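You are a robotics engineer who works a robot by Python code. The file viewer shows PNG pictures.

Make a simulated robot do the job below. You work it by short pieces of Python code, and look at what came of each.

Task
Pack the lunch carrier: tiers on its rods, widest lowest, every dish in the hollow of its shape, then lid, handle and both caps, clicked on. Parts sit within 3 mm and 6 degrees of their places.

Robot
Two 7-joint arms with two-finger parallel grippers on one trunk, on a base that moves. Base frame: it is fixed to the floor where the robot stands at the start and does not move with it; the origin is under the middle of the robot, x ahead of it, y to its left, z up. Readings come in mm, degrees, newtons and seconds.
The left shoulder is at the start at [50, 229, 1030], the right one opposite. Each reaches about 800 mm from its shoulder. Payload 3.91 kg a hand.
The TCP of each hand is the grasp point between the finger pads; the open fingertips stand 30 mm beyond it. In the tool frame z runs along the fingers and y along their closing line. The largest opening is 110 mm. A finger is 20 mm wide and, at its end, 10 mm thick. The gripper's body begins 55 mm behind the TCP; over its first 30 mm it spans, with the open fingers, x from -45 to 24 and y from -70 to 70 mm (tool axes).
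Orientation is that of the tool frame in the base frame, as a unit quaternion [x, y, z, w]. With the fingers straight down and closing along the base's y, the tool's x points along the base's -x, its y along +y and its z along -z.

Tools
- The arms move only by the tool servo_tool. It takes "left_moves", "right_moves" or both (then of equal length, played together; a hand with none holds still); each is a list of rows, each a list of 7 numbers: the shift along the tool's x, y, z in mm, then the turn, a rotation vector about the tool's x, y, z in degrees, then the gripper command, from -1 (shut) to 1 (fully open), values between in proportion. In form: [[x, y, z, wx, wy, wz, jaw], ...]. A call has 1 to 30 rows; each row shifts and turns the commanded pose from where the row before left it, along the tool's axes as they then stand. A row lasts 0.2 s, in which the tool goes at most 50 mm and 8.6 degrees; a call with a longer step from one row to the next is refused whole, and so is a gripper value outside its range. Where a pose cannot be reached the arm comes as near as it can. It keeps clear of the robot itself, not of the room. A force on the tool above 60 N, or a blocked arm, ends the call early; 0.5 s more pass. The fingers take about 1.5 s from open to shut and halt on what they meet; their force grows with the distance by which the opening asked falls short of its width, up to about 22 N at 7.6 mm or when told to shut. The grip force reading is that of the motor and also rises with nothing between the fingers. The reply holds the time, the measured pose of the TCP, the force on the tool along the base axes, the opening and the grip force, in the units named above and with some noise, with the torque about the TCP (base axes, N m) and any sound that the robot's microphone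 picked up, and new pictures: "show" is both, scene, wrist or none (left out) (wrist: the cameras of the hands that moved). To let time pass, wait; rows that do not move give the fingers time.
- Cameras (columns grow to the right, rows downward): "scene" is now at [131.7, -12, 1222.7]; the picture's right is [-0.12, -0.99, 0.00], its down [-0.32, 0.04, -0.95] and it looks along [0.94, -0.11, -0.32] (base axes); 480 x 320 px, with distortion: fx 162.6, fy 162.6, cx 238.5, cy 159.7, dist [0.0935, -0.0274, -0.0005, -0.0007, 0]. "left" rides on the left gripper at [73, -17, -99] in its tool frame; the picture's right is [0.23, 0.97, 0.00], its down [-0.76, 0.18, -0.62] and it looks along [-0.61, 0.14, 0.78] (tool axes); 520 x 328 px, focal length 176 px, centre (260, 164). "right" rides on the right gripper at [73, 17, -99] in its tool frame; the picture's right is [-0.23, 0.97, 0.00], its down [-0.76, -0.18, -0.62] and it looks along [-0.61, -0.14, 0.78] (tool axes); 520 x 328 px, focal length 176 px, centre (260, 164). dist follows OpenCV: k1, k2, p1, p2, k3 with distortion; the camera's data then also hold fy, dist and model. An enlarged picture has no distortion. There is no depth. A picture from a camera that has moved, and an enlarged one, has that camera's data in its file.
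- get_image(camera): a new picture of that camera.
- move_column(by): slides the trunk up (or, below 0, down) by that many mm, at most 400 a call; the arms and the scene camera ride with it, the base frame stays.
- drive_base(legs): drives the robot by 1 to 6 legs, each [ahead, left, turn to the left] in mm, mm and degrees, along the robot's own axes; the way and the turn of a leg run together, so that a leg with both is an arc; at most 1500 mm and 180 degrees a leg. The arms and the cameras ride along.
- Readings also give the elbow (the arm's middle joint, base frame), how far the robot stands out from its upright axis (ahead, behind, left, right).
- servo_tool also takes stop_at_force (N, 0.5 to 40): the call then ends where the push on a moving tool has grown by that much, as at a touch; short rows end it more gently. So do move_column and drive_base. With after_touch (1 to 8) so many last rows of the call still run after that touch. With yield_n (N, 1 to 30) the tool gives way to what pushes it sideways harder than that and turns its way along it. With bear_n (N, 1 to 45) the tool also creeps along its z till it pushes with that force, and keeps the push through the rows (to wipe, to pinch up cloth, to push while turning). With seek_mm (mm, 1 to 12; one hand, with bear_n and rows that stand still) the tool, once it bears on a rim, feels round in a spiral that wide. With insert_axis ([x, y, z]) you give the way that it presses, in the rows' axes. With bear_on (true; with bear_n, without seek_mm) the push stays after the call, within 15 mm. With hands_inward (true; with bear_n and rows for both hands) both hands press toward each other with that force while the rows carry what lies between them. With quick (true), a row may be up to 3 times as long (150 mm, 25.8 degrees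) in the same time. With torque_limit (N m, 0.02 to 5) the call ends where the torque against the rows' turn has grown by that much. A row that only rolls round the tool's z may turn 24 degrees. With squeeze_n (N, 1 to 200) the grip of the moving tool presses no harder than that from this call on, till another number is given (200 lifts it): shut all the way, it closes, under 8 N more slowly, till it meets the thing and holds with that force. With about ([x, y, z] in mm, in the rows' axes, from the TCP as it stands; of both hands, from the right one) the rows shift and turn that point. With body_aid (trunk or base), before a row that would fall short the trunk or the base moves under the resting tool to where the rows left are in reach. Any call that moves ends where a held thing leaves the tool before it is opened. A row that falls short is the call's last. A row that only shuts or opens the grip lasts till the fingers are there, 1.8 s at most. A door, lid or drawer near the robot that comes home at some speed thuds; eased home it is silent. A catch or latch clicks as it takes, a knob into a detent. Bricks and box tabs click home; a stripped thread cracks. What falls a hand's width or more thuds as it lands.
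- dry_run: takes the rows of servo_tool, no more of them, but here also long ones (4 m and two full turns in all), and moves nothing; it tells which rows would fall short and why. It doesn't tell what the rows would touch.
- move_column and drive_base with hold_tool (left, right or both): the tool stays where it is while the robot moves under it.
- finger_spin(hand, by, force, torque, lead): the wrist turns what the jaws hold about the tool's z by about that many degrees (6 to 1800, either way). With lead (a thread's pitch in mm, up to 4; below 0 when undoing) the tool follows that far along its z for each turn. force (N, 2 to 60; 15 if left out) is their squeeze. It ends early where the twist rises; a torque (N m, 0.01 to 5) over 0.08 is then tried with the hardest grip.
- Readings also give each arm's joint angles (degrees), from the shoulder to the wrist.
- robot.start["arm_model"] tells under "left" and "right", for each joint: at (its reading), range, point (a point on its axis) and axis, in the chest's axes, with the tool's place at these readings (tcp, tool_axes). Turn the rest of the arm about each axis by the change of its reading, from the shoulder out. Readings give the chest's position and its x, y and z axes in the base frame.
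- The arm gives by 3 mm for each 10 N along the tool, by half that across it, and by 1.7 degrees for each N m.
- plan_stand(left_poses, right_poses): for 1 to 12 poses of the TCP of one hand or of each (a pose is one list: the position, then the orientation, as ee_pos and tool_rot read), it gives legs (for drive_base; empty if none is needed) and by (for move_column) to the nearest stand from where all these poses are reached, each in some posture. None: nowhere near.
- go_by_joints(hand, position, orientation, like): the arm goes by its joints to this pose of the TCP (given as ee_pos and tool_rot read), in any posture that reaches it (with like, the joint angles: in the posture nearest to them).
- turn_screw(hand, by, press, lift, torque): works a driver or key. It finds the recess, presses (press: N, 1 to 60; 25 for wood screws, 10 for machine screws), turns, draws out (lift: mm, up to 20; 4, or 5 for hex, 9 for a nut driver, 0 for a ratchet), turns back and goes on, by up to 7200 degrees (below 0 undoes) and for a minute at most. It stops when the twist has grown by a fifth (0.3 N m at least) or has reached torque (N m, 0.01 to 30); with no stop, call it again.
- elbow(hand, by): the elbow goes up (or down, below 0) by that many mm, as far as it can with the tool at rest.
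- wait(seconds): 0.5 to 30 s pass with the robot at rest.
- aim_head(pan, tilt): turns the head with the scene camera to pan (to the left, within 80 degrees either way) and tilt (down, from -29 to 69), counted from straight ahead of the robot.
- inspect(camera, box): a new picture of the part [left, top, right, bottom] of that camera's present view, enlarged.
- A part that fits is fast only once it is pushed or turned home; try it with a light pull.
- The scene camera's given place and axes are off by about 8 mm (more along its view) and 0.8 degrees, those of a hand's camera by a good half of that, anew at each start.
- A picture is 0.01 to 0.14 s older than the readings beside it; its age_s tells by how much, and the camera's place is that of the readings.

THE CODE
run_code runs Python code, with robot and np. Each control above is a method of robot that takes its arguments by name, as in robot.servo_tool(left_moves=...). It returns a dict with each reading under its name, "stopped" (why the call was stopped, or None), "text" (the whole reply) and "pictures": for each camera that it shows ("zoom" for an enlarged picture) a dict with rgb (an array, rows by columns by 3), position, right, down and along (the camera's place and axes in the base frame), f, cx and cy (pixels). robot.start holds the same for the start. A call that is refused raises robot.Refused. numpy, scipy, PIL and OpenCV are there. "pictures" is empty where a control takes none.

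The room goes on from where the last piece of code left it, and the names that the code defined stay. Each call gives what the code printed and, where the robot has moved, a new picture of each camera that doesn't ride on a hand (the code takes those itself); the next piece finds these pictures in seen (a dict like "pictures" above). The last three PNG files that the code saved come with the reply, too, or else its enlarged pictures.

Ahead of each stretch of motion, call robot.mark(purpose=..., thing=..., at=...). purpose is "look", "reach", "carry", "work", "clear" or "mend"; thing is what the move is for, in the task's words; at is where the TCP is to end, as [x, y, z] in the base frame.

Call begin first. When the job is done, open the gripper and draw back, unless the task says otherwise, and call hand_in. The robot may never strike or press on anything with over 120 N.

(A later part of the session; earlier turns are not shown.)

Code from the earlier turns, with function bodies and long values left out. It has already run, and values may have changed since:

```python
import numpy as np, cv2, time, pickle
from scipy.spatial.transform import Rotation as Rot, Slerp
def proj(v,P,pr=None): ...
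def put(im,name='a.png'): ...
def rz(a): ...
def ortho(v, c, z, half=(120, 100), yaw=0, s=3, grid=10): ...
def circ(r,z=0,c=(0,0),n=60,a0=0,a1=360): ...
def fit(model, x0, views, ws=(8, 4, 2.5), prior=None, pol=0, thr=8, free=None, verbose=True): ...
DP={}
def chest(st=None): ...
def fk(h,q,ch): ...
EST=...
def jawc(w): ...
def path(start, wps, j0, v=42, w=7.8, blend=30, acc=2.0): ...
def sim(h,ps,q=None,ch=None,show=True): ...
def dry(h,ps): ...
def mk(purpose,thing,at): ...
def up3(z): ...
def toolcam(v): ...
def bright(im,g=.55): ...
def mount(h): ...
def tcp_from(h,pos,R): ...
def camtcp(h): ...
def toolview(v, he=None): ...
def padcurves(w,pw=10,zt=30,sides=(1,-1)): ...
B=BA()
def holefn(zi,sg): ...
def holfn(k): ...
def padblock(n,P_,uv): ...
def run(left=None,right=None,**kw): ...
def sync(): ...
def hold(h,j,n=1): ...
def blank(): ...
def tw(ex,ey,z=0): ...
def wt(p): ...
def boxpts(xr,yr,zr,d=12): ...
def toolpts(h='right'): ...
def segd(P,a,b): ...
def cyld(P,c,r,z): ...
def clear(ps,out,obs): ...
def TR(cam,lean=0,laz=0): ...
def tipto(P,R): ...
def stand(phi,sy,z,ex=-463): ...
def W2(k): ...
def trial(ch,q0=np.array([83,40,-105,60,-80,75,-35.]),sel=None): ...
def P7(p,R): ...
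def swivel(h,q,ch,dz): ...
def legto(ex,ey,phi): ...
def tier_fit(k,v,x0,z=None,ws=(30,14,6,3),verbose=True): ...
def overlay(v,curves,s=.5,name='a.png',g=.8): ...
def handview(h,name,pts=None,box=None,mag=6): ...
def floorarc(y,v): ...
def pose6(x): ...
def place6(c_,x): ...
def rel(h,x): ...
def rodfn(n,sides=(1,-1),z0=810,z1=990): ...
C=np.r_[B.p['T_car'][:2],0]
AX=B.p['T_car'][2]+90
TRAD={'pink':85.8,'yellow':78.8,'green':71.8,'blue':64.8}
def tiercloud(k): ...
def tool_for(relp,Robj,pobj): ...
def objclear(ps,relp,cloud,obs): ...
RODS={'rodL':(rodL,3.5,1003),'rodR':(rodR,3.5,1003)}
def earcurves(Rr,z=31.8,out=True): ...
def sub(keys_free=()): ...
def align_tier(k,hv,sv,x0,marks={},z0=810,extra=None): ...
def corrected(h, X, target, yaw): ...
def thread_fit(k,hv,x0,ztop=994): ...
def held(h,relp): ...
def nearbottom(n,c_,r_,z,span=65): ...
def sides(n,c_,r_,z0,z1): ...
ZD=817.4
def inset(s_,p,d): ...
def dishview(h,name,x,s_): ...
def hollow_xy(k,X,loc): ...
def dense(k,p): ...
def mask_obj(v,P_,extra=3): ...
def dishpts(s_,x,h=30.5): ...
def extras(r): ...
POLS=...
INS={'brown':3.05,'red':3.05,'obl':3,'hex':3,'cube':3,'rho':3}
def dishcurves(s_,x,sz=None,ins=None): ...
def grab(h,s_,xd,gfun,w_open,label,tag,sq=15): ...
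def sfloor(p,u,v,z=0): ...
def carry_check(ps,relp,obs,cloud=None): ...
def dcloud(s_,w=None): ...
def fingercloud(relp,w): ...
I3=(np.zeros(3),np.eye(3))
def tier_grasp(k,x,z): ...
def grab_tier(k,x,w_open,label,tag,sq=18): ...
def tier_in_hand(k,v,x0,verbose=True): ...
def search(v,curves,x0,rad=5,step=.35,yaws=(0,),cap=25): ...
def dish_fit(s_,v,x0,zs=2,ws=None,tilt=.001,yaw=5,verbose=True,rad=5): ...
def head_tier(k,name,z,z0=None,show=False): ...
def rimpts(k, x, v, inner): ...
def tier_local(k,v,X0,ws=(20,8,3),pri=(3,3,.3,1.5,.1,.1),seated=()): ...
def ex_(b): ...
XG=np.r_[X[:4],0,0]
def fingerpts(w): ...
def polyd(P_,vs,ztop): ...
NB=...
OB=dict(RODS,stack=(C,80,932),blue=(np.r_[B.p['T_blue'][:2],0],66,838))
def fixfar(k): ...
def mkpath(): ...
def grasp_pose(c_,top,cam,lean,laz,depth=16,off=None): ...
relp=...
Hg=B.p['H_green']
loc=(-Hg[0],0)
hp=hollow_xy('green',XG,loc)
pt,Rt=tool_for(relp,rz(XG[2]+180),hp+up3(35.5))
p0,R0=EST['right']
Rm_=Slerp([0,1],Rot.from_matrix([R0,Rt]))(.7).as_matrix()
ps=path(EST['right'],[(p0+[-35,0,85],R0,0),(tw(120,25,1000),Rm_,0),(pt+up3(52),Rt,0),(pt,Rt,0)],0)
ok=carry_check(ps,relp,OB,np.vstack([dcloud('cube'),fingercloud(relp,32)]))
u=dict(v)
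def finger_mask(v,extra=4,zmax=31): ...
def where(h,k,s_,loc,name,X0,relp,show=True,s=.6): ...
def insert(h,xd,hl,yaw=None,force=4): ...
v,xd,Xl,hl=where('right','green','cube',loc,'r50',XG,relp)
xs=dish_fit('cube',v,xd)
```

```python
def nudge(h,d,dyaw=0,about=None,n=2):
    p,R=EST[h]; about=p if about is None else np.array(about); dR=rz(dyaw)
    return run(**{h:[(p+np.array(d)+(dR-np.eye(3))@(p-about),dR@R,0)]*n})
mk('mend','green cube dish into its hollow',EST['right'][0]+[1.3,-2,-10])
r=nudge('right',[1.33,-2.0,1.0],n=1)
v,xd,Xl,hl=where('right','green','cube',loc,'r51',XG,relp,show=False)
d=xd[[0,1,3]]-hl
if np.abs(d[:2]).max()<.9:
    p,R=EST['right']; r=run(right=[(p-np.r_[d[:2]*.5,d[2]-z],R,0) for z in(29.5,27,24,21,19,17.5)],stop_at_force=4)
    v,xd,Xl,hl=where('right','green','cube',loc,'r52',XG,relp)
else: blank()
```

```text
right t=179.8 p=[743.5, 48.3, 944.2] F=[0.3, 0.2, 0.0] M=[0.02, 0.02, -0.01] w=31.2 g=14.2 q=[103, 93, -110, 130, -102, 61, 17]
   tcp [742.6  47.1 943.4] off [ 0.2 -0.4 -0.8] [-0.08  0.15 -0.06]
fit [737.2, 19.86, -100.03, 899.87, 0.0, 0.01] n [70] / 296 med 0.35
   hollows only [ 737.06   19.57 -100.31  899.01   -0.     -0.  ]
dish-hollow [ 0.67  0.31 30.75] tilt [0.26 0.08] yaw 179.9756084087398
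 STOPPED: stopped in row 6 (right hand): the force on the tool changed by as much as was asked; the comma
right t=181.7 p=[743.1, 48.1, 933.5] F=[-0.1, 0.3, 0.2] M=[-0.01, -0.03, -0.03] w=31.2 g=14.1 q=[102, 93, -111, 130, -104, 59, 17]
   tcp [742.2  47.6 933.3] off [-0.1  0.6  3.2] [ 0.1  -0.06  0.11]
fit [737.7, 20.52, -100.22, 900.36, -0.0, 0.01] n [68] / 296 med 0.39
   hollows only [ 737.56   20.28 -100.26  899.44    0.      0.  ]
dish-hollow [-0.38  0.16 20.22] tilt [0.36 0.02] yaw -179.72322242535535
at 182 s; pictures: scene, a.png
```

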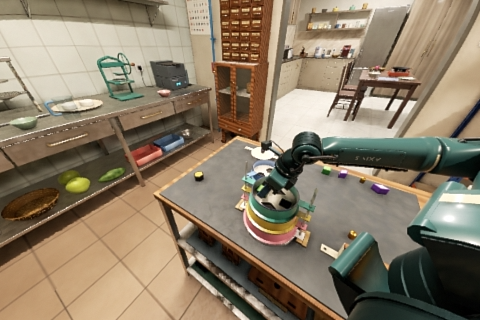

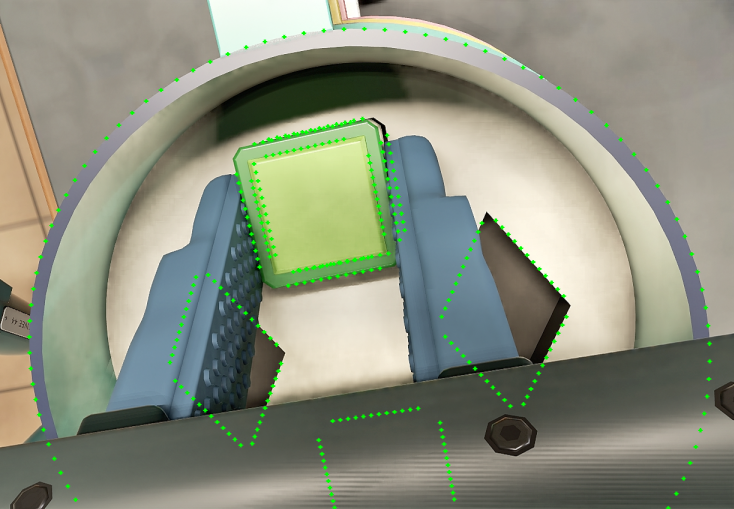

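```python
az=DP['cube2'][2]; L2=14
g,Rg=grasp_pose(DP['cube2'],ZD,az+180,L2,az,14.5); pre=g-42*Rg[:,2]
def mkpath():
    p0,R0=EST['right']
    return path(EST['right'],[(p0+up3(62),R0,40),(tw(140,-10,1005),TR(125,14,60),48),(pre+[-25,5,45],Rg,48),(pre,Rg,48)],38)
ps=mkpath()+[(g,Rg,48)]; ok=carry_check(ps,I3,OB,fingercloud(I3,48))
q,o=sim('right',ps,show=False)
pt,Rt=grasp_pose(hollow_xy('green',XG,(Hg[0],0)),XG[3]+20,XG[2]+180,L2,XG[2],14.5)
ps2=path((g,Rg),[(g+[-25,0,95],Rg,0),(tw(120,-35,1010),TR(110,14,-70),0),(pt+up3(65),Rt,0),(pt,Rt,0)],0); q2,o2=sim('right',ps2,q); print(clear(ps2,o2,OB))
if ok:
    mk('clear','green cube dish',EST['right'][0]); r=run(right=hold('right',38))
    mk('reach','second green cube dish',g); r=run(right=mkpath()); print(r['right_elbow'])
    xd=np.r_[DP['cube2'][:3],ZD,0,0]; v=dishview('right','r53',xd,'cube'); xd=dish_fit('cube',v,xd)
    overlay(v,dishcurves('cube',xd),s=1)
```

```text
sim right 18 rows err 0.0 margin 14 [  78.   69. -114.   31.  -68.   56. -153.] elbow [ 775. -212. 1116.]
tool/rodR 45@4, tool/stack 47@0, fore/rodR 66@0 | j2 [93, 93, 94, 94, 94, 93, 93, 93, 93, 92, 92, 90, 89, 87, 83, 78, 76, 69]
 obj [-16, 17, 32, 31, 32, 32, 39, 57, 86, 120, 126, 131, 143, 159, 176, 184, 187, 187]
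 dry: every row is in reach
 sim right 18 rows err 0.0 margin 8 [ 106.   79. -114.  121.  -87.   95.   19.] elbow [ 764. -263. 1164.]
tool/rodL 14@17, tool/rodR 37@17, tool/stack 50@17
right t=182.2 p=[743.1, 48.1, 933.4] F=[-0.1, 0.2, 0.5] M=[0.01, 0.01, 0.0] w=38.1 g=0.2 q=[101, 93, -111, 130, -104, 59, 17]
   tcp [742.2  47.6 933.2] off [-0.  -0.  -0.1] [-0.01  0.01  0.  ]
right t=186.0 p=[1088.6, -161.5, 874.3] F=[-1.0, 0.3, -0.7] M=[-0.02, -0.01, 0.02] w=47.1 g=0.1 q=[88, 76, -113, 44, -81, 61, -145]
   tcp [1088.5 -161.3  874.1] off [0.2 0.  1.3] [ 0.04 -0.32 -0.18]
[771.6, -249.2, 1140.4]
fit [1103.27, -162.29, -9.03, 818.77, -0.0, -0.0] n [96] / 96 med 0.19
at 186 s; pictures: scene, a.png
```

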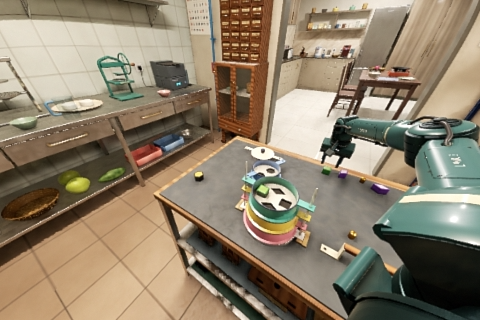

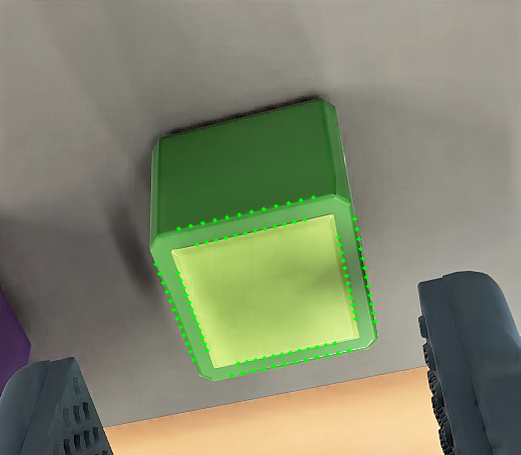

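```python
xd3,relp=grab('right','cube',xd,lambda x:grasp_pose(x,x[3],x[2]+180,L2,x[2],15,1.5),45,'second green cube dish','r54')
if xd3 is not None:
    loc=(Hg[0],0); hp=hollow_xy('green',XG,loc); pt,Rt=tool_for(relp,rz(XG[2]),hp+up3(34.5)); p0,R0=EST['right']
    ps=path(EST['right'],[(p0+[-25,0,95],R0,0),(tw(120,-35,1010),TR(110,14,-70),0),(pt+up3(65),Rt,0),(pt,Rt,0)],0)
    if carry_check(ps,relp,OB,np.vstack([dcloud('cube'),fingercloud(relp,32)])):
        mk('carry','second green cube dish into its hollow',pt-up3(15)); r=run(right=ps); print(r['right_elbow'])
        v,xd,Xl,hl=where('right','green','cube',loc,'r55',XG,relp,s=.8)
```

```text
right t=187.4 p=[1096.8, -161.6, 833.6] F=[-0.6, -0.1, 1.3] M=[-0.03, 0.0, 0.0] w=44.9 g=0.0 q=[77, 69, -111, 31, -70, 57, -152]
   tcp [1095.2 -163.1  831.9] off [-2.4 -1.7 -0.9] [-0.13  0.21  0.08]
fit [1101.03, -162.62, -8.85, 818.04, -0.0, 0.0] n [83] / 96 med 0.28
in hand frame [-2.21  1.44 14.86]
right t=188.4 p=[1096.9, -161.7, 833.7] F=[-0.7, 0.5, 0.9] M=[-0.02, 0.0, -0.01] w=31.1 g=13.9 q=[77, 69, -111, 31, -70, 57, -152]
   tcp [1095.3 -163.2  832. ] off [ 0.1 -0.1  0. ] [ 0.   -0.02 -0.01]
fit [1101.22, -164.28, -8.84, 817.6, -0.0, 0.0] n [57] / 96 med 0.12
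in hand frame [-2.39 -0.08 15.38]
 sim right 18 rows err 0.1 margin 6 [ 104.   80. -109.  121.  -86.   97.   19.] elbow [ 763. -265. 1163.]
tool/rodL 24@17, tool/rodR 39@17, tool/stack 64@17 | j2 [72, 78, 82, 85, 87, 88, 88, 88, 87, 86, 85, 83, 82, 81, 80, 80, 80, 79]
 obj [192, 193, 193, 184, 170, 158, 147, 141, 129, 101, 74, 52, 35, 35, 36, 19, -14, -28]
 dry: every row is in reach
right t=192.5 p=[734.6, -9.6, 951.1] F=[0.6, 0.5, -0.4] M=[-0.02, -0.01, 0.0] w=31.1 g=13.8 q=[102, 80, -106, 120, -86, 98, 18]
   tcp [735.5 -10.  949.9] off [3.1 1.5 1.4] [-0.29  0.06 -0.17]
[764.0, -261.1, 1163.2]
fit [738.91, 19.88, -100.2, 899.58, -0.0, 0.01] n [183] / 290 med 0.70
   hollows only [ 738.73   19.56 -100.3   898.88   -0.      0.01]
dish-hollow [ 2.15  1.71 35.94] tilt [-0.28  0.05] yaw -0.2667541926506942
at 192 s; pictures: scene, a.png
```

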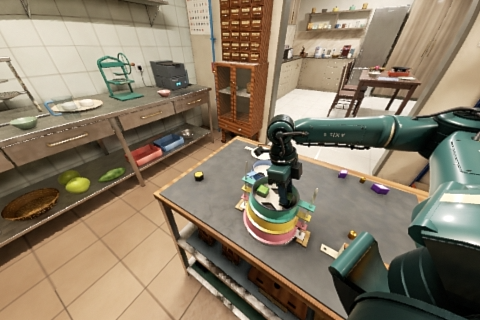

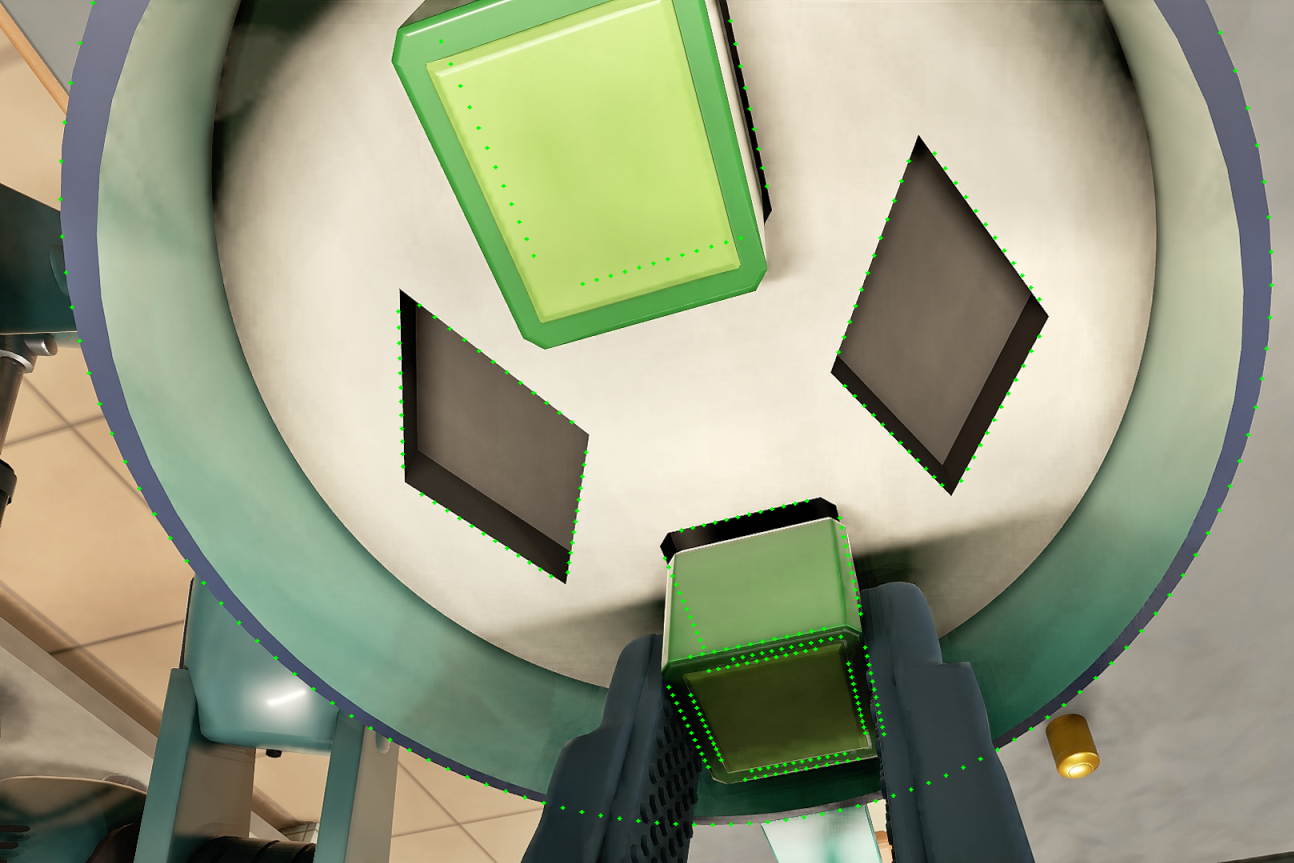

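```python
Xh=np.array([738.73,19.56,-100.3,898.88,0,0]); so=rimpts('green',Xh,v,False)
xr=fit(lambda y,v:tuple(a[so] for a in place6(circ(y[0],y[1],n=120),Xh)),[71.8,31.8],[v],ws=(8,3),thr=15,prior=[1,.3])
TRAD.update(pink=86.1,yellow=79.1,green=72.1,blue=65.1)
def seat(k,s_,loc,tag,X0,relp,xd,Xl,hl,sym,tol=.75):
    for i in range(3):
        d=xd[[0,1,3]]-hl; dy=((xd[2]-Xl[2])+sym/2)%sym-sym/2
        if np.abs(d[:2]).max()<tol and abs(dy)<.8 and d[2]<34: break
        nudge('right',[-d[0],-d[1],min(0,32-d[2])],-dy if abs(dy)>.6 else 0,about=xd[[0,1,3]],n=1)
        v,xd,Xl,hl=where('right',k,s_,loc,tag+'n%d'%i,X0,relp,show=False)
    d=xd[[0,1,3]]-hl; p,R=EST['right']
    run(right=[(p-np.r_[d[:2]*.6,d[2]-z],R,0) for z in(30,27.5,24.5,21.5,19.3,17.5)],stop_at_force=4)
    v,xd,Xl,hl=where('right',k,s_,loc,tag+'z',X0,relp,s=.5); xs=dish_fit(s_,v,xd); print('seen dish-hollow',xs[[0,1,3]]-hl)
    return v,xd,Xl,hl
Xl=tier_local('green',v,XG); hl=hollow_xy('green',Xl,loc)
v,xd,Xl,hl=seat('green','cube',loc,'r56',XG,relp,xd,Xl,hl,90)
```

```text
fit [72.13, 32.08] n [65] / 98 med 0.19
fit [738.78, 19.64, -100.3, 899.14, -0.01, 0.01] n [182] / 290 med 0.51
   hollows only [ 738.73   19.56 -100.3   898.88   -0.      0.01]
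right t=193.2 p=[732.5, -12.4, 947.1] F=[0.5, 0.3, -0.6] M=[-0.01, -0.01, -0.03] w=31.1 g=14.2 q=[101, 80, -106, 120, -86, 98, 18]
   tcp [734.4 -11.5 945.2] off [ 1.2  0.4 -0.2] [ 0.05 -0.06  0.12]
fit [738.99, 19.83, -100.24, 898.95, -0.02, 0.01] n [181] / 296 med 0.51
   hollows only [ 738.94   19.75 -100.26  898.7    -0.      0.01]
dish-hollow [ 1.    0.26 31.93] tilt [-0.22 -0.01] yaw -0.1004307211621267
right t=193.9 p=[731.2, -9.9, 945.0] F=[1.1, -0.8, -0.3] M=[0.0, -0.02, -0.01] w=31.1 g=14.2 q=[101, 80, -106, 121, -86, 98, 19]
   tcp [732.6 -12.5 945.3] off [-0.8 -0.7  0. ] [ 0.05  0.02 -0.05]
fit [738.36, 19.35, -100.29, 900.08, -0.01, 0.01] n [187] / 296 med 0.54
   hollows only [ 738.31   19.28 -100.29  899.81    0.      0.01]
dish-hollow [-0.15 -0.26 30.84] tilt [-0.18  0.01] yaw -0.10307912065167102
 STOPPED: stopped in row 6 (right hand): the force on the tool changed by as much as was asked; the comma
right t=195.7 p=[731.9, -11.8, 934.2] F=[-0.1, -0.1, -0.2] M=[-0.02, -0.02, 0.02] w=31.1 g=13.5 q=[100, 80, -107, 121, -88, 96, 19]
   tcp [732.2 -12.1 934.1] off [-0.5  0.2  2.1] [-0.05  0.01 -0.  ]
fit [738.18, 19.73, -100.3, 899.37, -0.01, 0.04] n [174] / 296 med 0.44
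   hollows only [ 738.14   19.68 -100.32  899.08   -0.      0.04]
dish-hollow [-0.4  -0.32 20.34] tilt [-0.23 -0.01] yaw -0.09062927673909371
fit [729.95, -16.75, -100.34, 920.62, -0.24, 0.03] n [29] / 96 med 0.05
seen dish-hollow [-1.42  1.01 21.24]
at 196 s; pictures: scene, a.png
```

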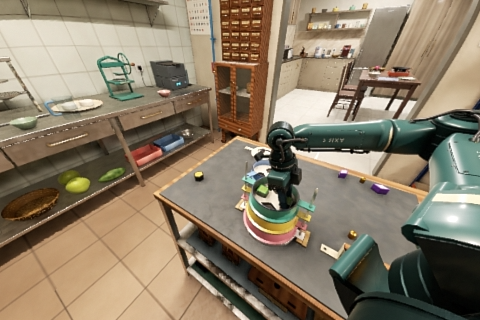

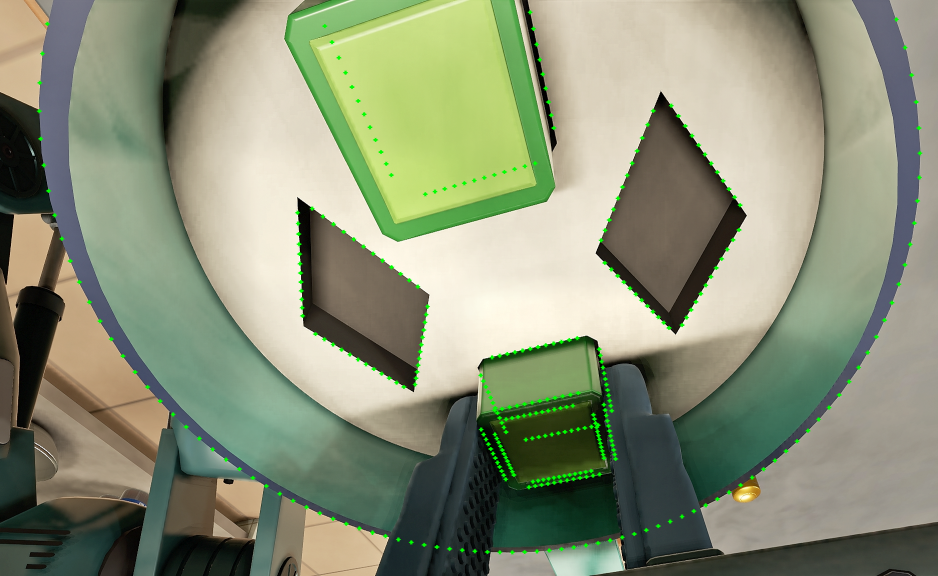

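```python
RA=np.degrees(np.arctan2(32,52)); L3=16
az=DP['rho1'][2]+RA
g,Rg=grasp_pose(DP['rho1'],ZD,az,L3,az,14.5,0); pre=g-42*Rg[:,2]
def mkpath():
    p0,R0=EST['right']
    return path(EST['right'],[(p0+up3(62),R0,40),(tw(140,-60,1005),TR(55,14,-45),44),(pre+[-25,5,45],Rg,44),(pre,Rg,44)],38)
ps=mkpath()+[(g,Rg,44)]; ok=carry_check(ps,I3,OB,fingercloud(I3,44))
if ok:
    mk('clear','second green cube dish',EST['right'][0]); r=run(right=hold('right',38))
    mk('reach','rhombus dish',g); r=run(right=mkpath()); print(r['right_elbow'])
    xd=np.r_[DP['rho1'][:3],ZD,0,0]; v=dishview('right','r57',xd,'rho')
    put(ortho(v,xd,ZD,(36,24),xd[2],14,grid=5))
```

```text
sim right 18 rows err 0.0 margin 9 [  82.   77. -124.   36.  -62.   51.   23.] elbow [ 767. -251. 1128.]
tool/rodL 24@0, tool/rodR 38@0, tool/stack 64@0 | j2 [80, 80, 81, 84, 86, 87, 88, 91, 93, 95, 96, 97, 96, 95, 92, 87, 84, 76]
 obj [-15, 17, 32, 32, 33, 34, 48, 70, 98, 129, 160, 178, 195, 216, 236, 243, 245, 245]
 dry: every row is in reach
right t=196.2 p=[731.9, -11.8, 934.2] F=[0.4, -0.4, 0.1] M=[-0.01, 0.02, -0.04] w=38.1 g=0.1 q=[100, 80, -107, 121, -88, 96, 19]
   tcp [732.2 -12.2 934.1] off [-0.  -0.1  0. ] [-0. -0. -0.]
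right t=200.1 p=[1083.7, -226.4, 872.4] F=[-0.5, -0.2, 0.4] M=[0.01, 0.0, -0.02] w=44.3 g=0.0 q=[85, 85, -109, 49, -83, 58, 32]
   tcp [1084.  -226.7  870.9] off [-0.   0.4 -1.3] [ 0.14 -0.32  0.16]
[754.6, -291.3, 1142.1]
at 200 s; pictures: scene, a.png
```

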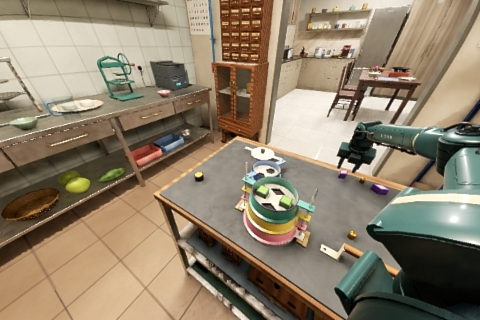

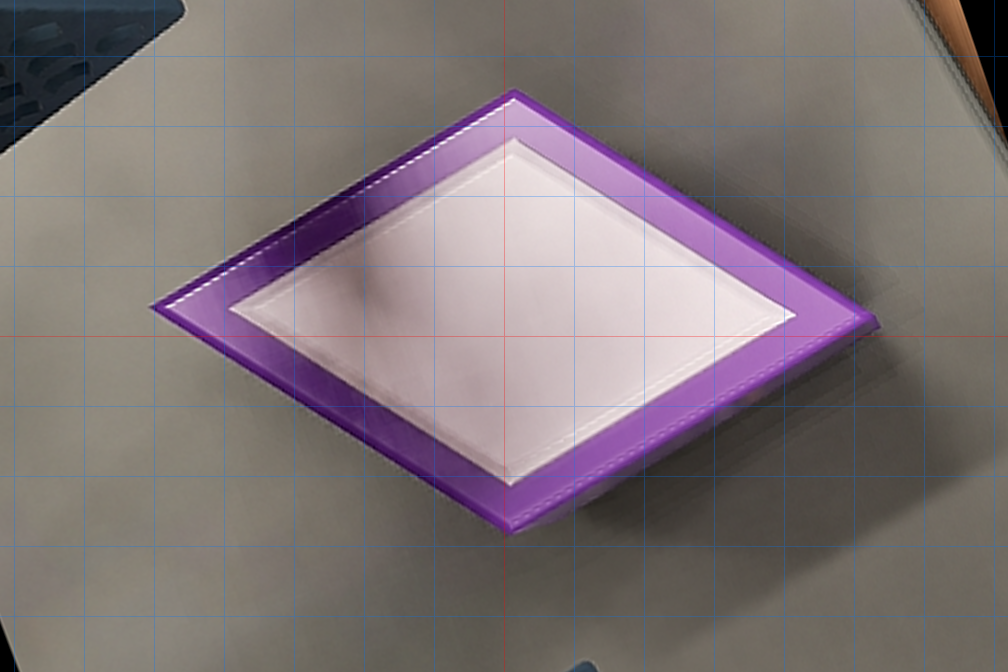

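```python
POLS['rho']=((-1,2,-1),(1,-2,1)); INS['rho']=3.0
xd=dish_fit('rho',v,xd)
xd3,relp=grab('right','rho',xd,lambda x:grasp_pose(x,x[3],x[2]+RA,L3,x[2]+RA,15,0),41,'rhombus dish','r58')
if xd3 is not None:
    loc=(0,-Hg[1]); hp=hollow_xy('green',XG,loc); print(wt(hp)); pt,Rt=tool_for(relp,rz(XG[2]+180),hp+up3(34.5)); p0,R0=EST['right']
    ps=path(EST['right'],[(p0+[-25,0,95],R0,0),(tw(125,-45,1010),TR(70,16,70),0),(pt+up3(62),Rt,0),(pt,Rt,0)],0)
    ok=carry_check(ps,relp,OB,np.vstack([dcloud('rho'),fingercloud(relp,28)]))
    P_=(fingerpts(27.3+4)@Rt.T+pt-up3(14.5)-[*XG[:2],XG[3]])@rz(XG[2]+90); rr=np.hypot(P_[:,0],P_[:,1])
    print('wall %.1f'%(69.1-rr[P_[:,2]<32]).min(),'insert %.1f'%P_[:,2].min(),{k:round(float(polyd(P_,vv,20)),1) for k,vv in NB.items() if k!='rn'})
```

```text
fit [1105.13, -229.43, -41.85, 817.61, 0.0, -0.0] n [96] / 96 med 0.08
right t=201.3 p=[1096.3, -226.6, 833.4] F=[-0.1, -0.2, 0.0] M=[-0.03, 0.01, 0.01] w=41.2 g=0.0 q=[74, 77, -110, 35, -69, 53, 24]
   tcp [1095.4 -227.5  832.1] off [-1.6  0.5  0.7] [-0.02  0.03 -0.1 ]
fit [1103.66, -229.77, -41.82, 817.69, 0.0, 0.0] n [85] / 96 med 0.11
in hand frame [ 4.23  0.74 16.23]
right t=202.6 p=[1096.4, -226.6, 833.3] F=[-1.0, 0.8, 0.1] M=[-0.01, 0.01, 0.02] w=26.4 g=12.4 q=[74, 77, -110, 35, -69, 53, 24]
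   tcp [1095.4 -227.5  832. ] off [ 0.   0.  -0.1] [ 0.01 -0.02  0.  ]
fit [1103.84, -228.98, -41.91, 817.6, 0.0, 0.0] n [56] / 96 med 0.06
in hand frame [ 4.23 -0.04 16.22]
[-36.17  -0.41 899.6 ]
 sim right 22 rows err 0.0 margin 13 [  98.   93. -102.  131.  -89.   72.  -17.] elbow [ 732. -330. 1149.]
tool/rodR 32@21, tool/stack 57@21, tool/rodL 69@21 | j2 [79, 85, 90, 94, 97, 100, 101, 103, 103, 103, 103, 102, 101, 101, 100, 99, 98, 96, 94, 93, 93, 93]
 obj [251, 253, 253, 238, 217, 198, 183, 167, 138, 108, 82, 61, 47, 34, 33, 33, 33, 33, 33, 17, -14, -28]
 dry: every row is in reach
wall 2.4 insert 2.8 {'c+': 3.8, 'c-': 17.1, 'rf': 24.1}
at 203 s; pictures: scene, a.png
```

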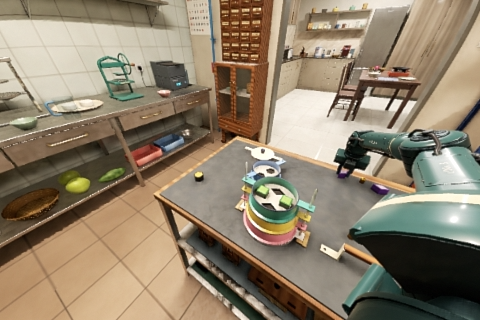

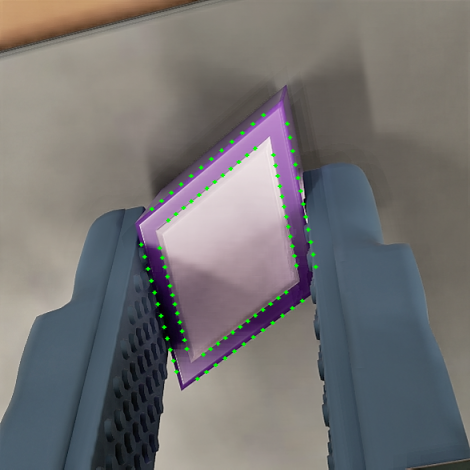

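```python
pt2=pt+rz(AX)@[1.5,0,1.5]
ps=path(EST['right'],[(p0+[-25,0,95],R0,0),(tw(125,-45,1010),TR(70,16,70),0),(pt2+up3(62),Rt,0),(pt2,Rt,0)],0)
mk('carry','rhombus dish into its hollow',pt-up3(15)); r=run(right=ps); print(r['right_elbow'])
v,xd,Xl,hl=where('right','green','rho',loc,'r59',XG,relp,s=.8)
```

```text
right t=207.4 p=[707.0, 19.3, 952.7] F=[-0.1, -0.2, -1.4] M=[-0.01, 0.0, 0.03] w=26.4 g=12.3 q=[87, 94, -90, 131, -87, 72, -17]
   tcp [706.5  18.5 952.6] off [ 0.3 -0.   2.6] [ 0.02  0.18 -0.16]
[731.8, -329.2, 1153.4]
fit [739.48, 21.06, -102.37, 896.71, -0.0, 0.0] n [87] / 296 med 1.22
   hollows only [ 739.25   20.84 -102.34  897.03   -0.      0.  ]
dish-hollow [ 0.06 -2.57 41.49] tilt [0.02 0.18] yaw -178.0789911784404
at 207 s; pictures: scene, a.png
```

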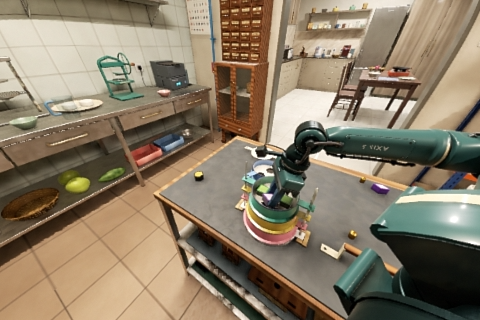

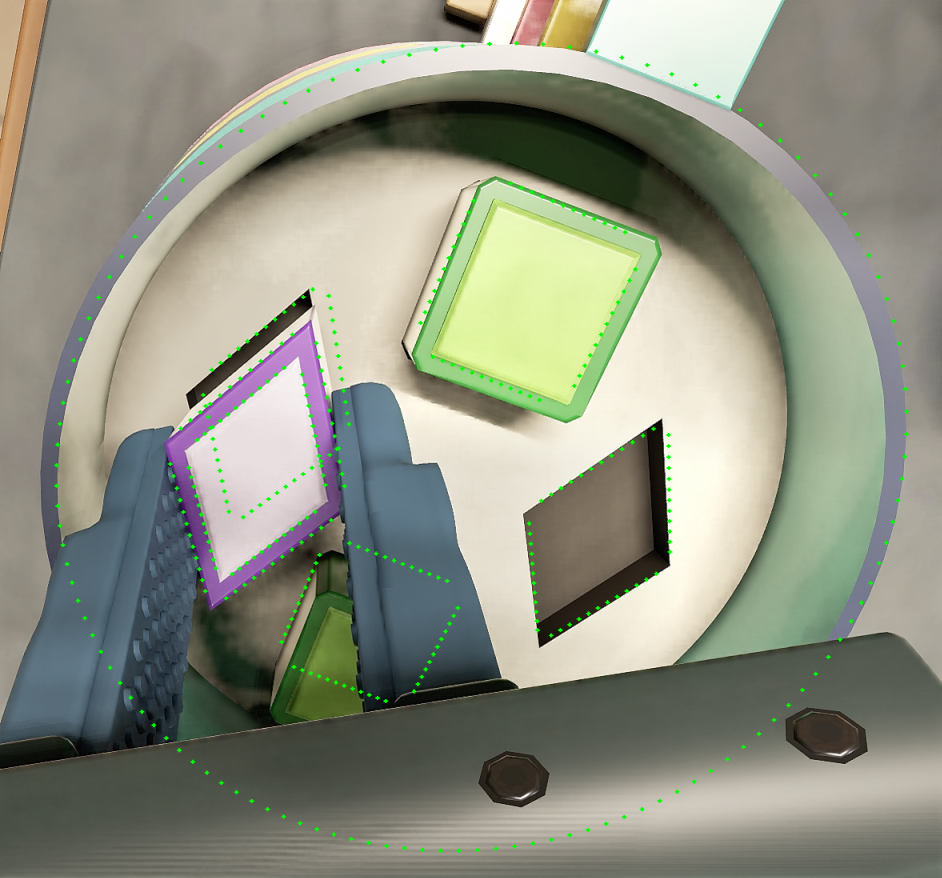

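```python
SEATED={'green':[('cube',(Hg[0],0),0),('cube',(-Hg[0],0),0)],'blue':[]}
def tier_local(k,v,X0,ws=(6,3),pri=(3,3,.15,1.5,.1,.1)):
    for s_,loc_,yw in SEATED.get(k,[]):
        hp_=hollow_xy(k,X0,loc_); mask_obj(v,dishpts(s_,np.r_[hp_[:2],X0[2]+yw,hp_[2]+20,0,0],h=20),22)
    so,si=rimpts(k,X0,v,False),rimpts(k,X0,v,True)
    def m(x,v):
        o=place6(circ(TRAD[k],32,n=120),x); i=place6(circ(TRAD[k]-3,32,n=120),x)
        out=[(*place6(dense(k,B.p['H_'+k]),x),1),(o[0][so],o[1][so],0)]
        if si.any(): out.append((i[0][si],i[1][si],-1))
        return out
    x=search(v,lambda x:m(x,v),X0,4,.4,cap=80)
    x=fit(lambda x,v:m(x,v)[:1],x,[v],ws=(10,5),thr=25,prior=np.array(pri)/3,verbose=False)
    x2=fit(m,x,[v],ws=(8,4,2.5),thr=15,prior=np.array(pri)/3); print('   hollows only',np.round(x,2)); return x2
Xl=tier_local('green',v,XG); hl=hollow_xy('green',Xl,loc); print(xd[[0,1,3]]-hl,xd[2]-Xl[2])
overlay(v,[place6(dense('green',B.p['H_green']),Xl),place6(circ(72.1,32,n=120),Xl)]+dishcurves('rho',xd),s=.7)
```

```text
fit [737.72, 20.09, -100.32, 899.77, 0.0, 0.01] n [101] / 296 med 0.17
   hollows only [ 737.72   20.04 -100.31  899.67    0.     -0.  ]
[ 2.08 -0.3  38.41] 179.8709304598301
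at 207 s; pictures: a.png
```

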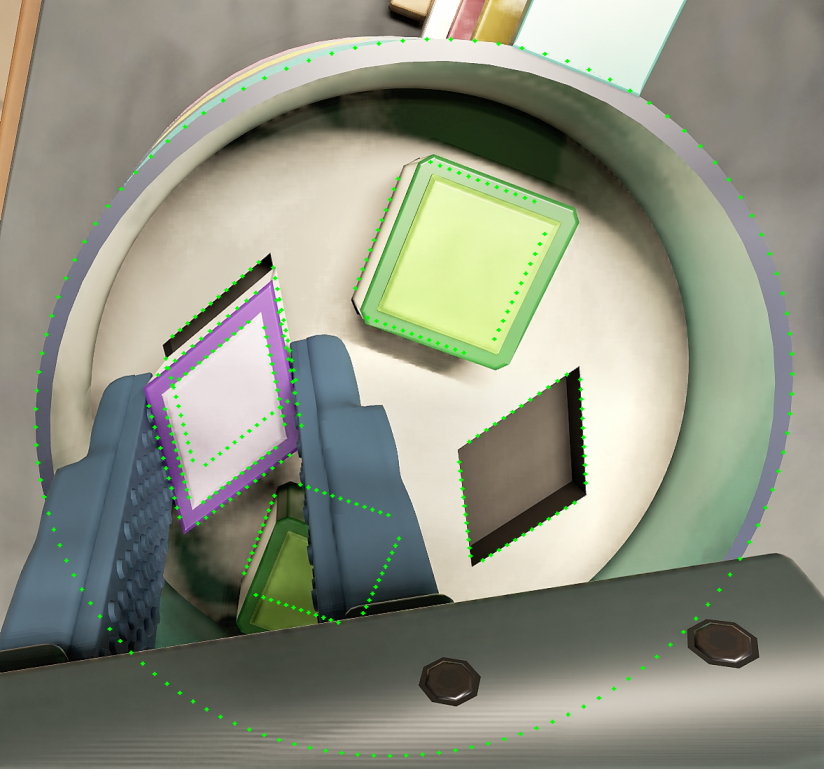

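```python
v,xd,Xl,hl=seat('green','rho',loc,'r60',XG,relp,xd,Xl,hl,180,tol=.9)
```

```text
right t=207.9 p=[706.3, 18.1, 947.5] F=[-0.1, 0.0, 0.2] M=[-0.01, 0.01, 0.01] w=26.4 g=11.7 q=[86, 94, -91, 131, -88, 71, -17]
   tcp [704.9  18.4 945.9] off [ 0.5 -0.4 -0.3] [-0.04 -0.05  0.03]
fit [736.76, 20.58, -100.28, 899.26, 0.0, 0.24] n [101] / 296 med 0.20
   hollows only [ 736.78   20.55 -100.29  898.97    0.      0.  ]
dish-hollow [ 1.47 -0.87 32.11] tilt [-0.03 -0.1 ] yaw 179.8556469375871
right t=208.3 p=[705.2, 20.5, 946.8] F=[0.5, 0.4, -1.1] M=[-0.01, 0.0, 0.0] w=26.4 g=11.8 q=[86, 93, -91, 131, -88, 71, -16]
   tcp [704.4  19.9 946.7] off [1.  0.7 0.9] [ 0.02 -0.03 -0.06]
fit [738.2, 20.71, -100.33, 900.34, 0.01, 0.01] n [93] / 296 med 0.18
   hollows only [ 738.23   20.65 -100.31  900.19    0.     -0.  ]
dish-hollow [-0.44  0.53 31.96] tilt [-0.02  0.09] yaw 179.84204702913723
 STOPPED: stopped in row 6 (right hand): the force on the tool changed by as much as was asked; the comma
right t=210.1 p=[705.3, 19.9, 935.0] F=[0.0, -0.5, -0.4] M=[0.0, 0.0, 0.01] w=26.4 g=12.0 q=[85, 93, -92, 131, -90, 69, -16]
   tcp [704.8  17.5 934.5] off [ 0.2 -2.1  2.2] [ 0.05 -0.05  0.06]
fit [738.45, 18.52, -100.32, 899.21, 0.02, 0.01] n [96] / 296 med 0.18
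   hollows only [ 738.44   18.5  -100.31  899.15    0.      0.  ]
dish-hollow [-0.23  0.33 20.85] tilt [0.03 0.04] yaw 179.89693552420118
fit [701.73, 25.32, 79.61, 919.61, 0.05, 0.06] n [80] / 96 med 0.27
seen dish-hollow [-0.21  0.16 20.39]
at 210 s; pictures: scene, a.png
```

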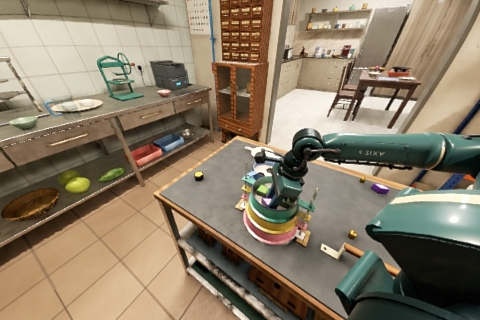

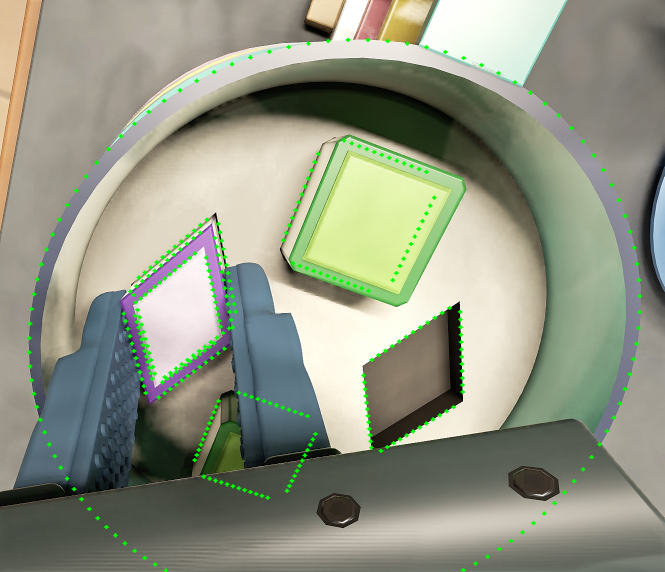

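```python
SEATED['green'].append(('rho',(0,-Hg[1]),0))
L4=22; az=DP['rho2'][2]-RA
g,Rg=grasp_pose(DP['rho2'],ZD,az,L4,az,14,0); pre=g-42*Rg[:,2]
def mkpath():
    p0,R0=EST['right']
    return path(EST['right'],[(p0+up3(28),R0,31.5),(p0+up3(68),R0,34),(tw(125,-40,1010),TR(90,19,90),44),(pre+[-25,15,45],Rg,44),(pre,Rg,44)],31.5)
ps=mkpath()+[(g,Rg,44)]; ok=carry_check(ps,I3,OB,fingercloud(I3,44))
if ok:
    mk('clear','rhombus dish',EST['right'][0]); r=run(right=hold('right',31.5))
    mk('reach','second rhombus dish',g); r=run(right=mkpath()); print(r['right_elbow'])
    xd=np.r_[DP['rho2'][:3],ZD,0,0]; v=dishview('right','r61',xd,'rho'); xd=dish_fit('rho',v,xd)
    overlay(v,dishcurves('rho',xd),s=.8)
```

```text
sim right 19 rows err 0.0 margin 0 [  98.   95. -147.   36.  -25.   51.  -64.] elbow [ 726. -340. 1132.]
tool/rodR 30@0, tool/stack 57@0, tool/rodL 71@0 | j2 [93, 93, 95, 98, 100, 101, 103, 107, 111, 114, 116, 117, 118, 117, 116, 113, 108, 106, 94]
 obj [-15, 19, 40, 41, 43, 45, 50, 65, 92, 125, 160, 198, 236, 274, 313, 347, 361, 365, 357]
 dry: every row is in reach
right t=210.6 p=[705.3, 19.9, 935.0] F=[0.2, 0.7, 0.1] M=[0.03, -0.02, 0.03] w=31.3 g=0.0 q=[85, 93, -92, 131, -90, 69, -16]
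   tcp [704.8  17.4 934.5] off [ 0.  -0.1 -0. ] [ 0. -0. -0.]
right t=214.7 p=[1031.6, -367.3, 870.1] F=[0.7, 0.1, -0.6] M=[-0.01, 0.0, 0.01] w=43.6 g=0.0 q=[101, 106, -120, 47, -61, 59, -50]
   tcp [1031.9 -367.1  870.6] off [-1.2  4.1  0.5] [0.37 0.05 0.13]
[688.4, -379.8, 1125.9]
fit [1055.37, -355.13, 71.27, 819.01, 0.0, 0.0] n [96] / 96 med 0.13
at 215 s; pictures: scene, a.png
```

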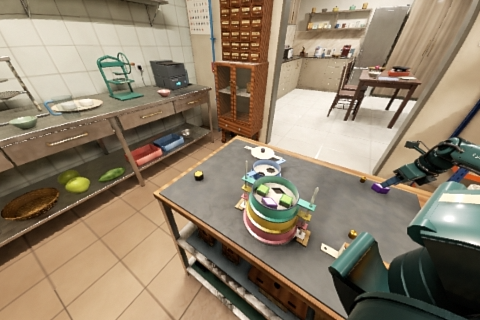

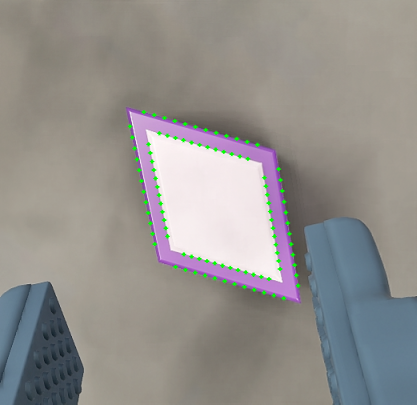

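```python
g,Rg=grasp_pose(xd,xd[3],xd[2]-RA,L4,xd[2]-RA,14.3,0)
if dry('right',path(EST['right'],[(g,Rg,41)],44,v=22)):
    xd3,relp=grab('right','rho',xd,lambda x:grasp_pose(x,x[3],x[2]-RA,L4,x[2]-RA,14.3,0),41,'second rhombus dish','r62')
    if xd3 is not None:
        loc=(0,Hg[1]); hp=hollow_xy('green',XG,loc); print(wt(hp)); pt,Rt=tool_for(relp,rz(XG[2]+180),hp+up3(34.5)); p0,R0=EST['right']
        pt2=pt+rz(AX)@[-1.2,0,1]
        ps=path(EST['right'],[(p0+[-25,0,95],R0,0),(tw(150,-35,1010),Rt,0),(pt2+up3(65),Rt,0),(pt2,Rt,0)],0)
        ok=carry_check(ps+[(pt-up3(14.5),Rt,0)],relp,OB,np.vstack([dcloud('rho'),fingercloud(relp,28)]))
        P_=(fingerpts(27.3+4)@Rt.T+pt-up3(14.5)-[*XG[:2],XG[3]])@rz(XG[2]+90); rr=np.hypot(P_[:,0],P_[:,1])
        print('wall %.1f'%(69.1-rr[P_[:,2]<32]).min(),'insert %.1f'%P_[:,2].min(),{k:round(float(polyd(P_,vv,20)),1) for k,vv in NB.items() if k!='rf'})
```

```text
dry: every row is in reach
right t=216.2 p=[1047.2, -363.7, 833.1] F=[-0.6, -1.4, -0.1] M=[0.01, 0.0, 0.02] w=41.6 g=0.2 q=[97, 94, -148, 35, -23, 51, -64]
   tcp [1047.7 -363.9  832.5] off [ 1.  -1.6 -0. ] [-0.42  0.14 -0.11]
fit [1056.33, -355.21, 71.31, 818.17, 0.0, 0.0] n [96] / 96 med 0.22
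in hand frame [ 6.04 -1.22 17.81]
right t=217.2 p=[1047.3, -363.5, 833.3] F=[0.2, 0.3, -0.3] M=[-0.02, 0.03, -0.01] w=26.7 g=13.3 q=[97, 94, -148, 35, -24, 51, -64]
   tcp [1047.8 -363.6  832.7] off [0.1 0.2 0.2] [ 0.02 -0.02  0.02]
fit [1057.03, -356.02, 71.19, 817.92, 0.0, 0.0] n [77] / 96 med 0.16
in hand frame [ 5.65 -0.06 18.13]
[ 38.05  -0.7  899.6 ]
 sim right 19 rows err 0.0 margin 10 [  66.   97.  -76.  133. -112.   66.   51.] elbow [ 722. -343. 1162.]
tool/rodR 16@18, tool/stack 37@18, fore/rodR 57@18 | j2 [97, 104, 109, 112, 115, 116, 116, 115, 114, 112, 108, 104, 102, 101, 99, 98, 97, 97, 97]
 obj [367, 366, 365, 342, 305, 268, 232, 195, 160, 127, 97, 74, 53, 35, 36, 19, -14, -27, -43]
 dry: every row is in reach
wall 3.2 insert 3.1 {'c+': 3.9, 'c-': 15.0, 'rn': 22.7}
at 217 s; pictures: scene, a.png
```

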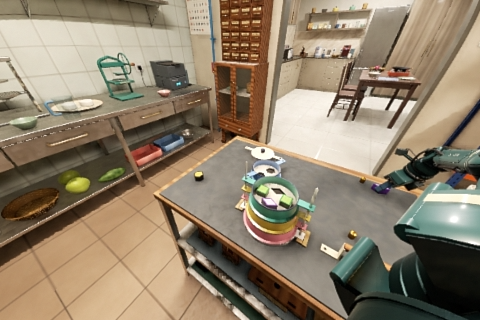

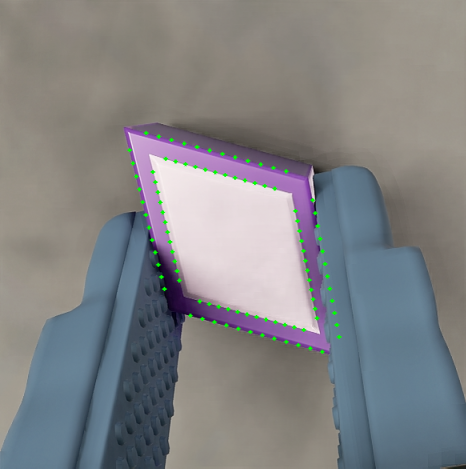

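```python
mk('carry','second rhombus dish into its hollow',pt-up3(15)); r=run(right=ps); print(r['right_elbow'])
v,xd,Xl,hl=where('right','green','rho',loc,'r63',XG,relp,s=.8)
```

```text
right t=221.2 p=[765.6, 5.5, 950.3] F=[0.3, -0.2, -0.9] M=[-0.04, 0.01, 0.01] w=26.7 g=13.5 q=[58, 98, -65, 134, -109, 68, 51]
   tcp [764.9   4.3 950. ] off [-0.6 -0.5  0.1] [ 0.18 -0.27  0.06]
[724.1, -342.9, 1170.5]
fit [737.3, 20.15, -100.29, 899.65, -0.0, 0.0] n [75] / 296 med 0.12
   hollows only [ 737.31   20.11 -100.3   899.6     0.      0.  ]
dish-hollow [-0.92 -0.33 35.64] tilt [ 0.18 -0.27] yaw -179.93969825105268
at 221 s; pictures: scene, a.png
```

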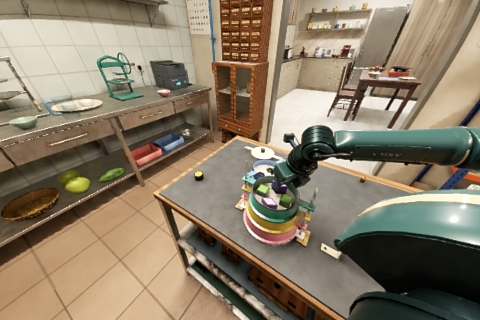

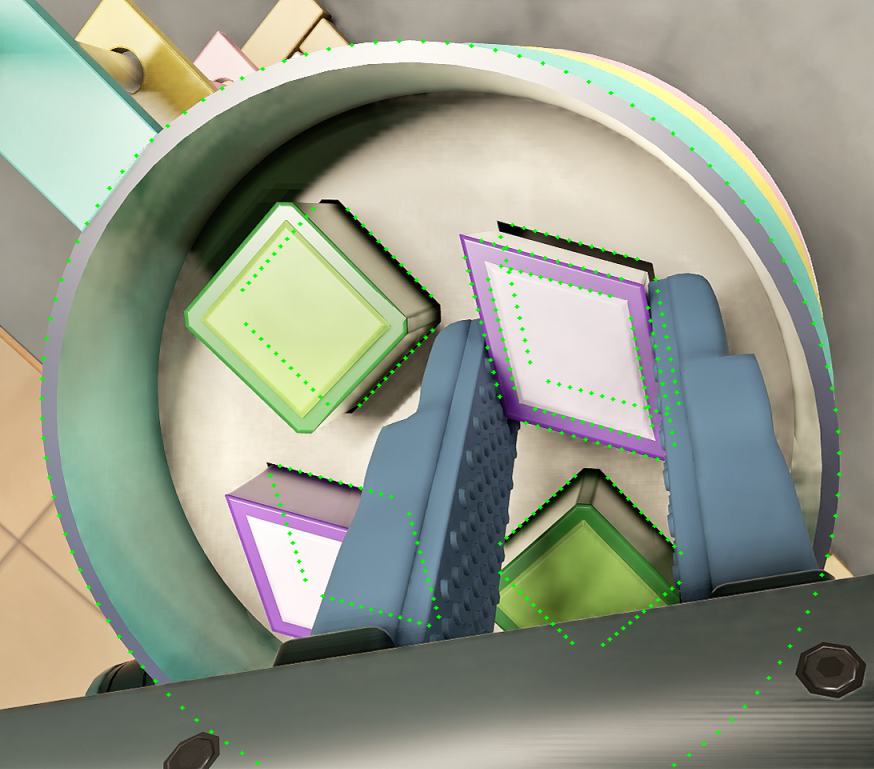

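```python
v,xd,Xl,hl=seat('green','rho',loc,'r64',XG,relp,xd,Xl,hl,180,tol=.9)
```

```text
right t=221.7 p=[766.2, 5.8, 946.9] F=[-0.1, -0.7, -0.5] M=[0.0, 0.03, -0.02] w=26.7 g=13.6 q=[57, 98, -66, 134, -110, 67, 51]
   tcp [765.3   5.7 946.3] off [-0.5  1.1 -0. ] [-0.07  0.06 -0.02]
fit [736.64, 21.89, -100.3, 899.56, -0.0, 0.0] n [72] / 296 med 0.14
   hollows only [ 736.67   21.77 -100.3   899.6    -0.      0.  ]
dish-hollow [ 0.18 -0.62 32.07] tilt [ 0.11 -0.21] yaw -179.95317263115498
 STOPPED: stopped in row 6 (right hand): the force on the tool changed by as much as was asked; the comma
right t=223.4 p=[766.9, 4.6, 935.1] F=[-1.1, 0.1, 0.3] M=[-0.01, 0.01, 0.04] w=26.7 g=13.8 q=[56, 98, -67, 134, -112, 65, 52]
   tcp [767.2   4.4 933.9] off [ 2.  -1.7  2.1] [ 0.04 -0.03 -0.05]
fit [738.47, 20.69, -100.3, 898.42, -0.0, 0.0] n [56] / 296 med 0.12
   hollows only [ 738.89   19.7  -100.3   899.6     0.      0.  ]
dish-hollow [ 0.22 -0.71 20.79] tilt [ 0.15 -0.23] yaw 179.9882670943793
fit [775.23, 13.39, 79.67, 918.83, 0.14, -0.23] n [80] / 96 med 0.19
seen dish-hollow [ 0.25 -0.67 20.41]
at 223 s; pictures: scene, a.png
```

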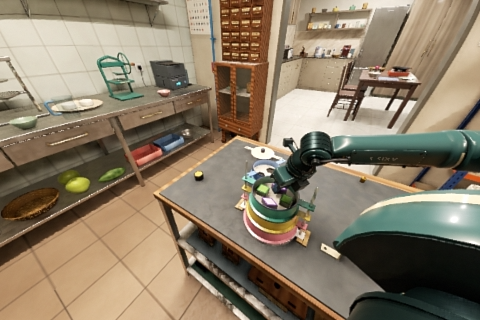

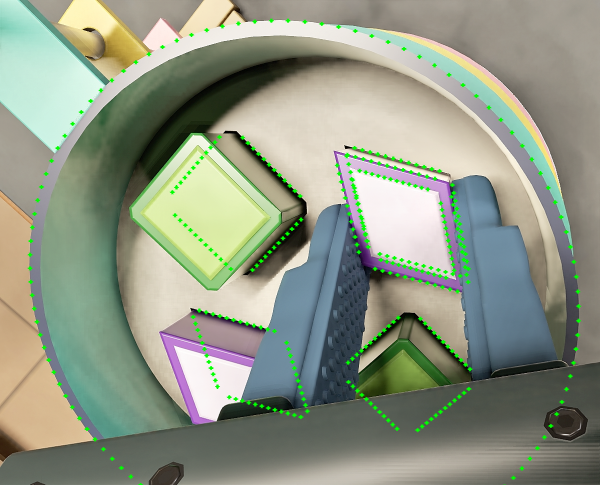

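```python
Tb=B.p['T_blue'].copy(); pre,Rg=tier_grasp('blue',Tb,883)
OB=dict(RODS,stack=(C,80,932))
def mkpath():
    p0,R0=EST['right']
    return path(EST['right'],[(p0+up3(28),R0,31.5),(p0+up3(70),R0,34),(tw(150,60,990),TR(63,6,60),42),(pre+up3(35),Rg,42),(pre,Rg,42)],31.5)
ps=mkpath(); carry_check(ps,I3,OB,fingercloud(I3,42)); carry_check(ps+[(pre-up3(28),Rg,42),(pre-up3(56),Rg,42)],I3,OB)
q,o=sim('right',ps,show=False)
for dz in(-25,-50):
    q2=swivel('right',q,chest(),dz); print(dz,q2,clear([ps[-1]],[(q2,fk('right',q2,chest())[2])],OB))
blank()
```

```text
sim right 10 rows err 0.0 margin 10 [  67.   53.  -61.   54. -107.   90.   -1.] elbow [ 772. -134. 1080.]
tool/rodR 21@0, upper/rodR 36@9, fore/rodR 50@9 | j2 [98, 98, 95, 87, 79, 71, 65, 57, 53, 53]
 obj [-15, 20, 38, 34, 39, 64, 90, 120, 131, 131]
 dry: every row is in reach
 sim right 12 rows err 0.0 margin 10 [  62.   50.  -61.   48. -107.   83.   -3.] elbow [ 766. -125. 1059.]
upper/rodR 14@11, tool/rodR 21@0, fore/rodR 27@11 | j2 [98, 98, 95, 87, 79, 71, 65, 57, 53, 53, 52, 50]
 dry: every row is in reach
-25 [  59.7    50.15  -44.34   53.49 -117.9    94.96   -2.95] upper/rodR 14@0, fore/rodR 27@0, upper/stack 78@0
-50 [  54.07   44.82  -26.88   53.49 -131.61  100.51   -6.84] upper/rodR -14@0, fore/rodR -3@0, upper/stack 49@0
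at 223 s; pictures: scene, a.png
```

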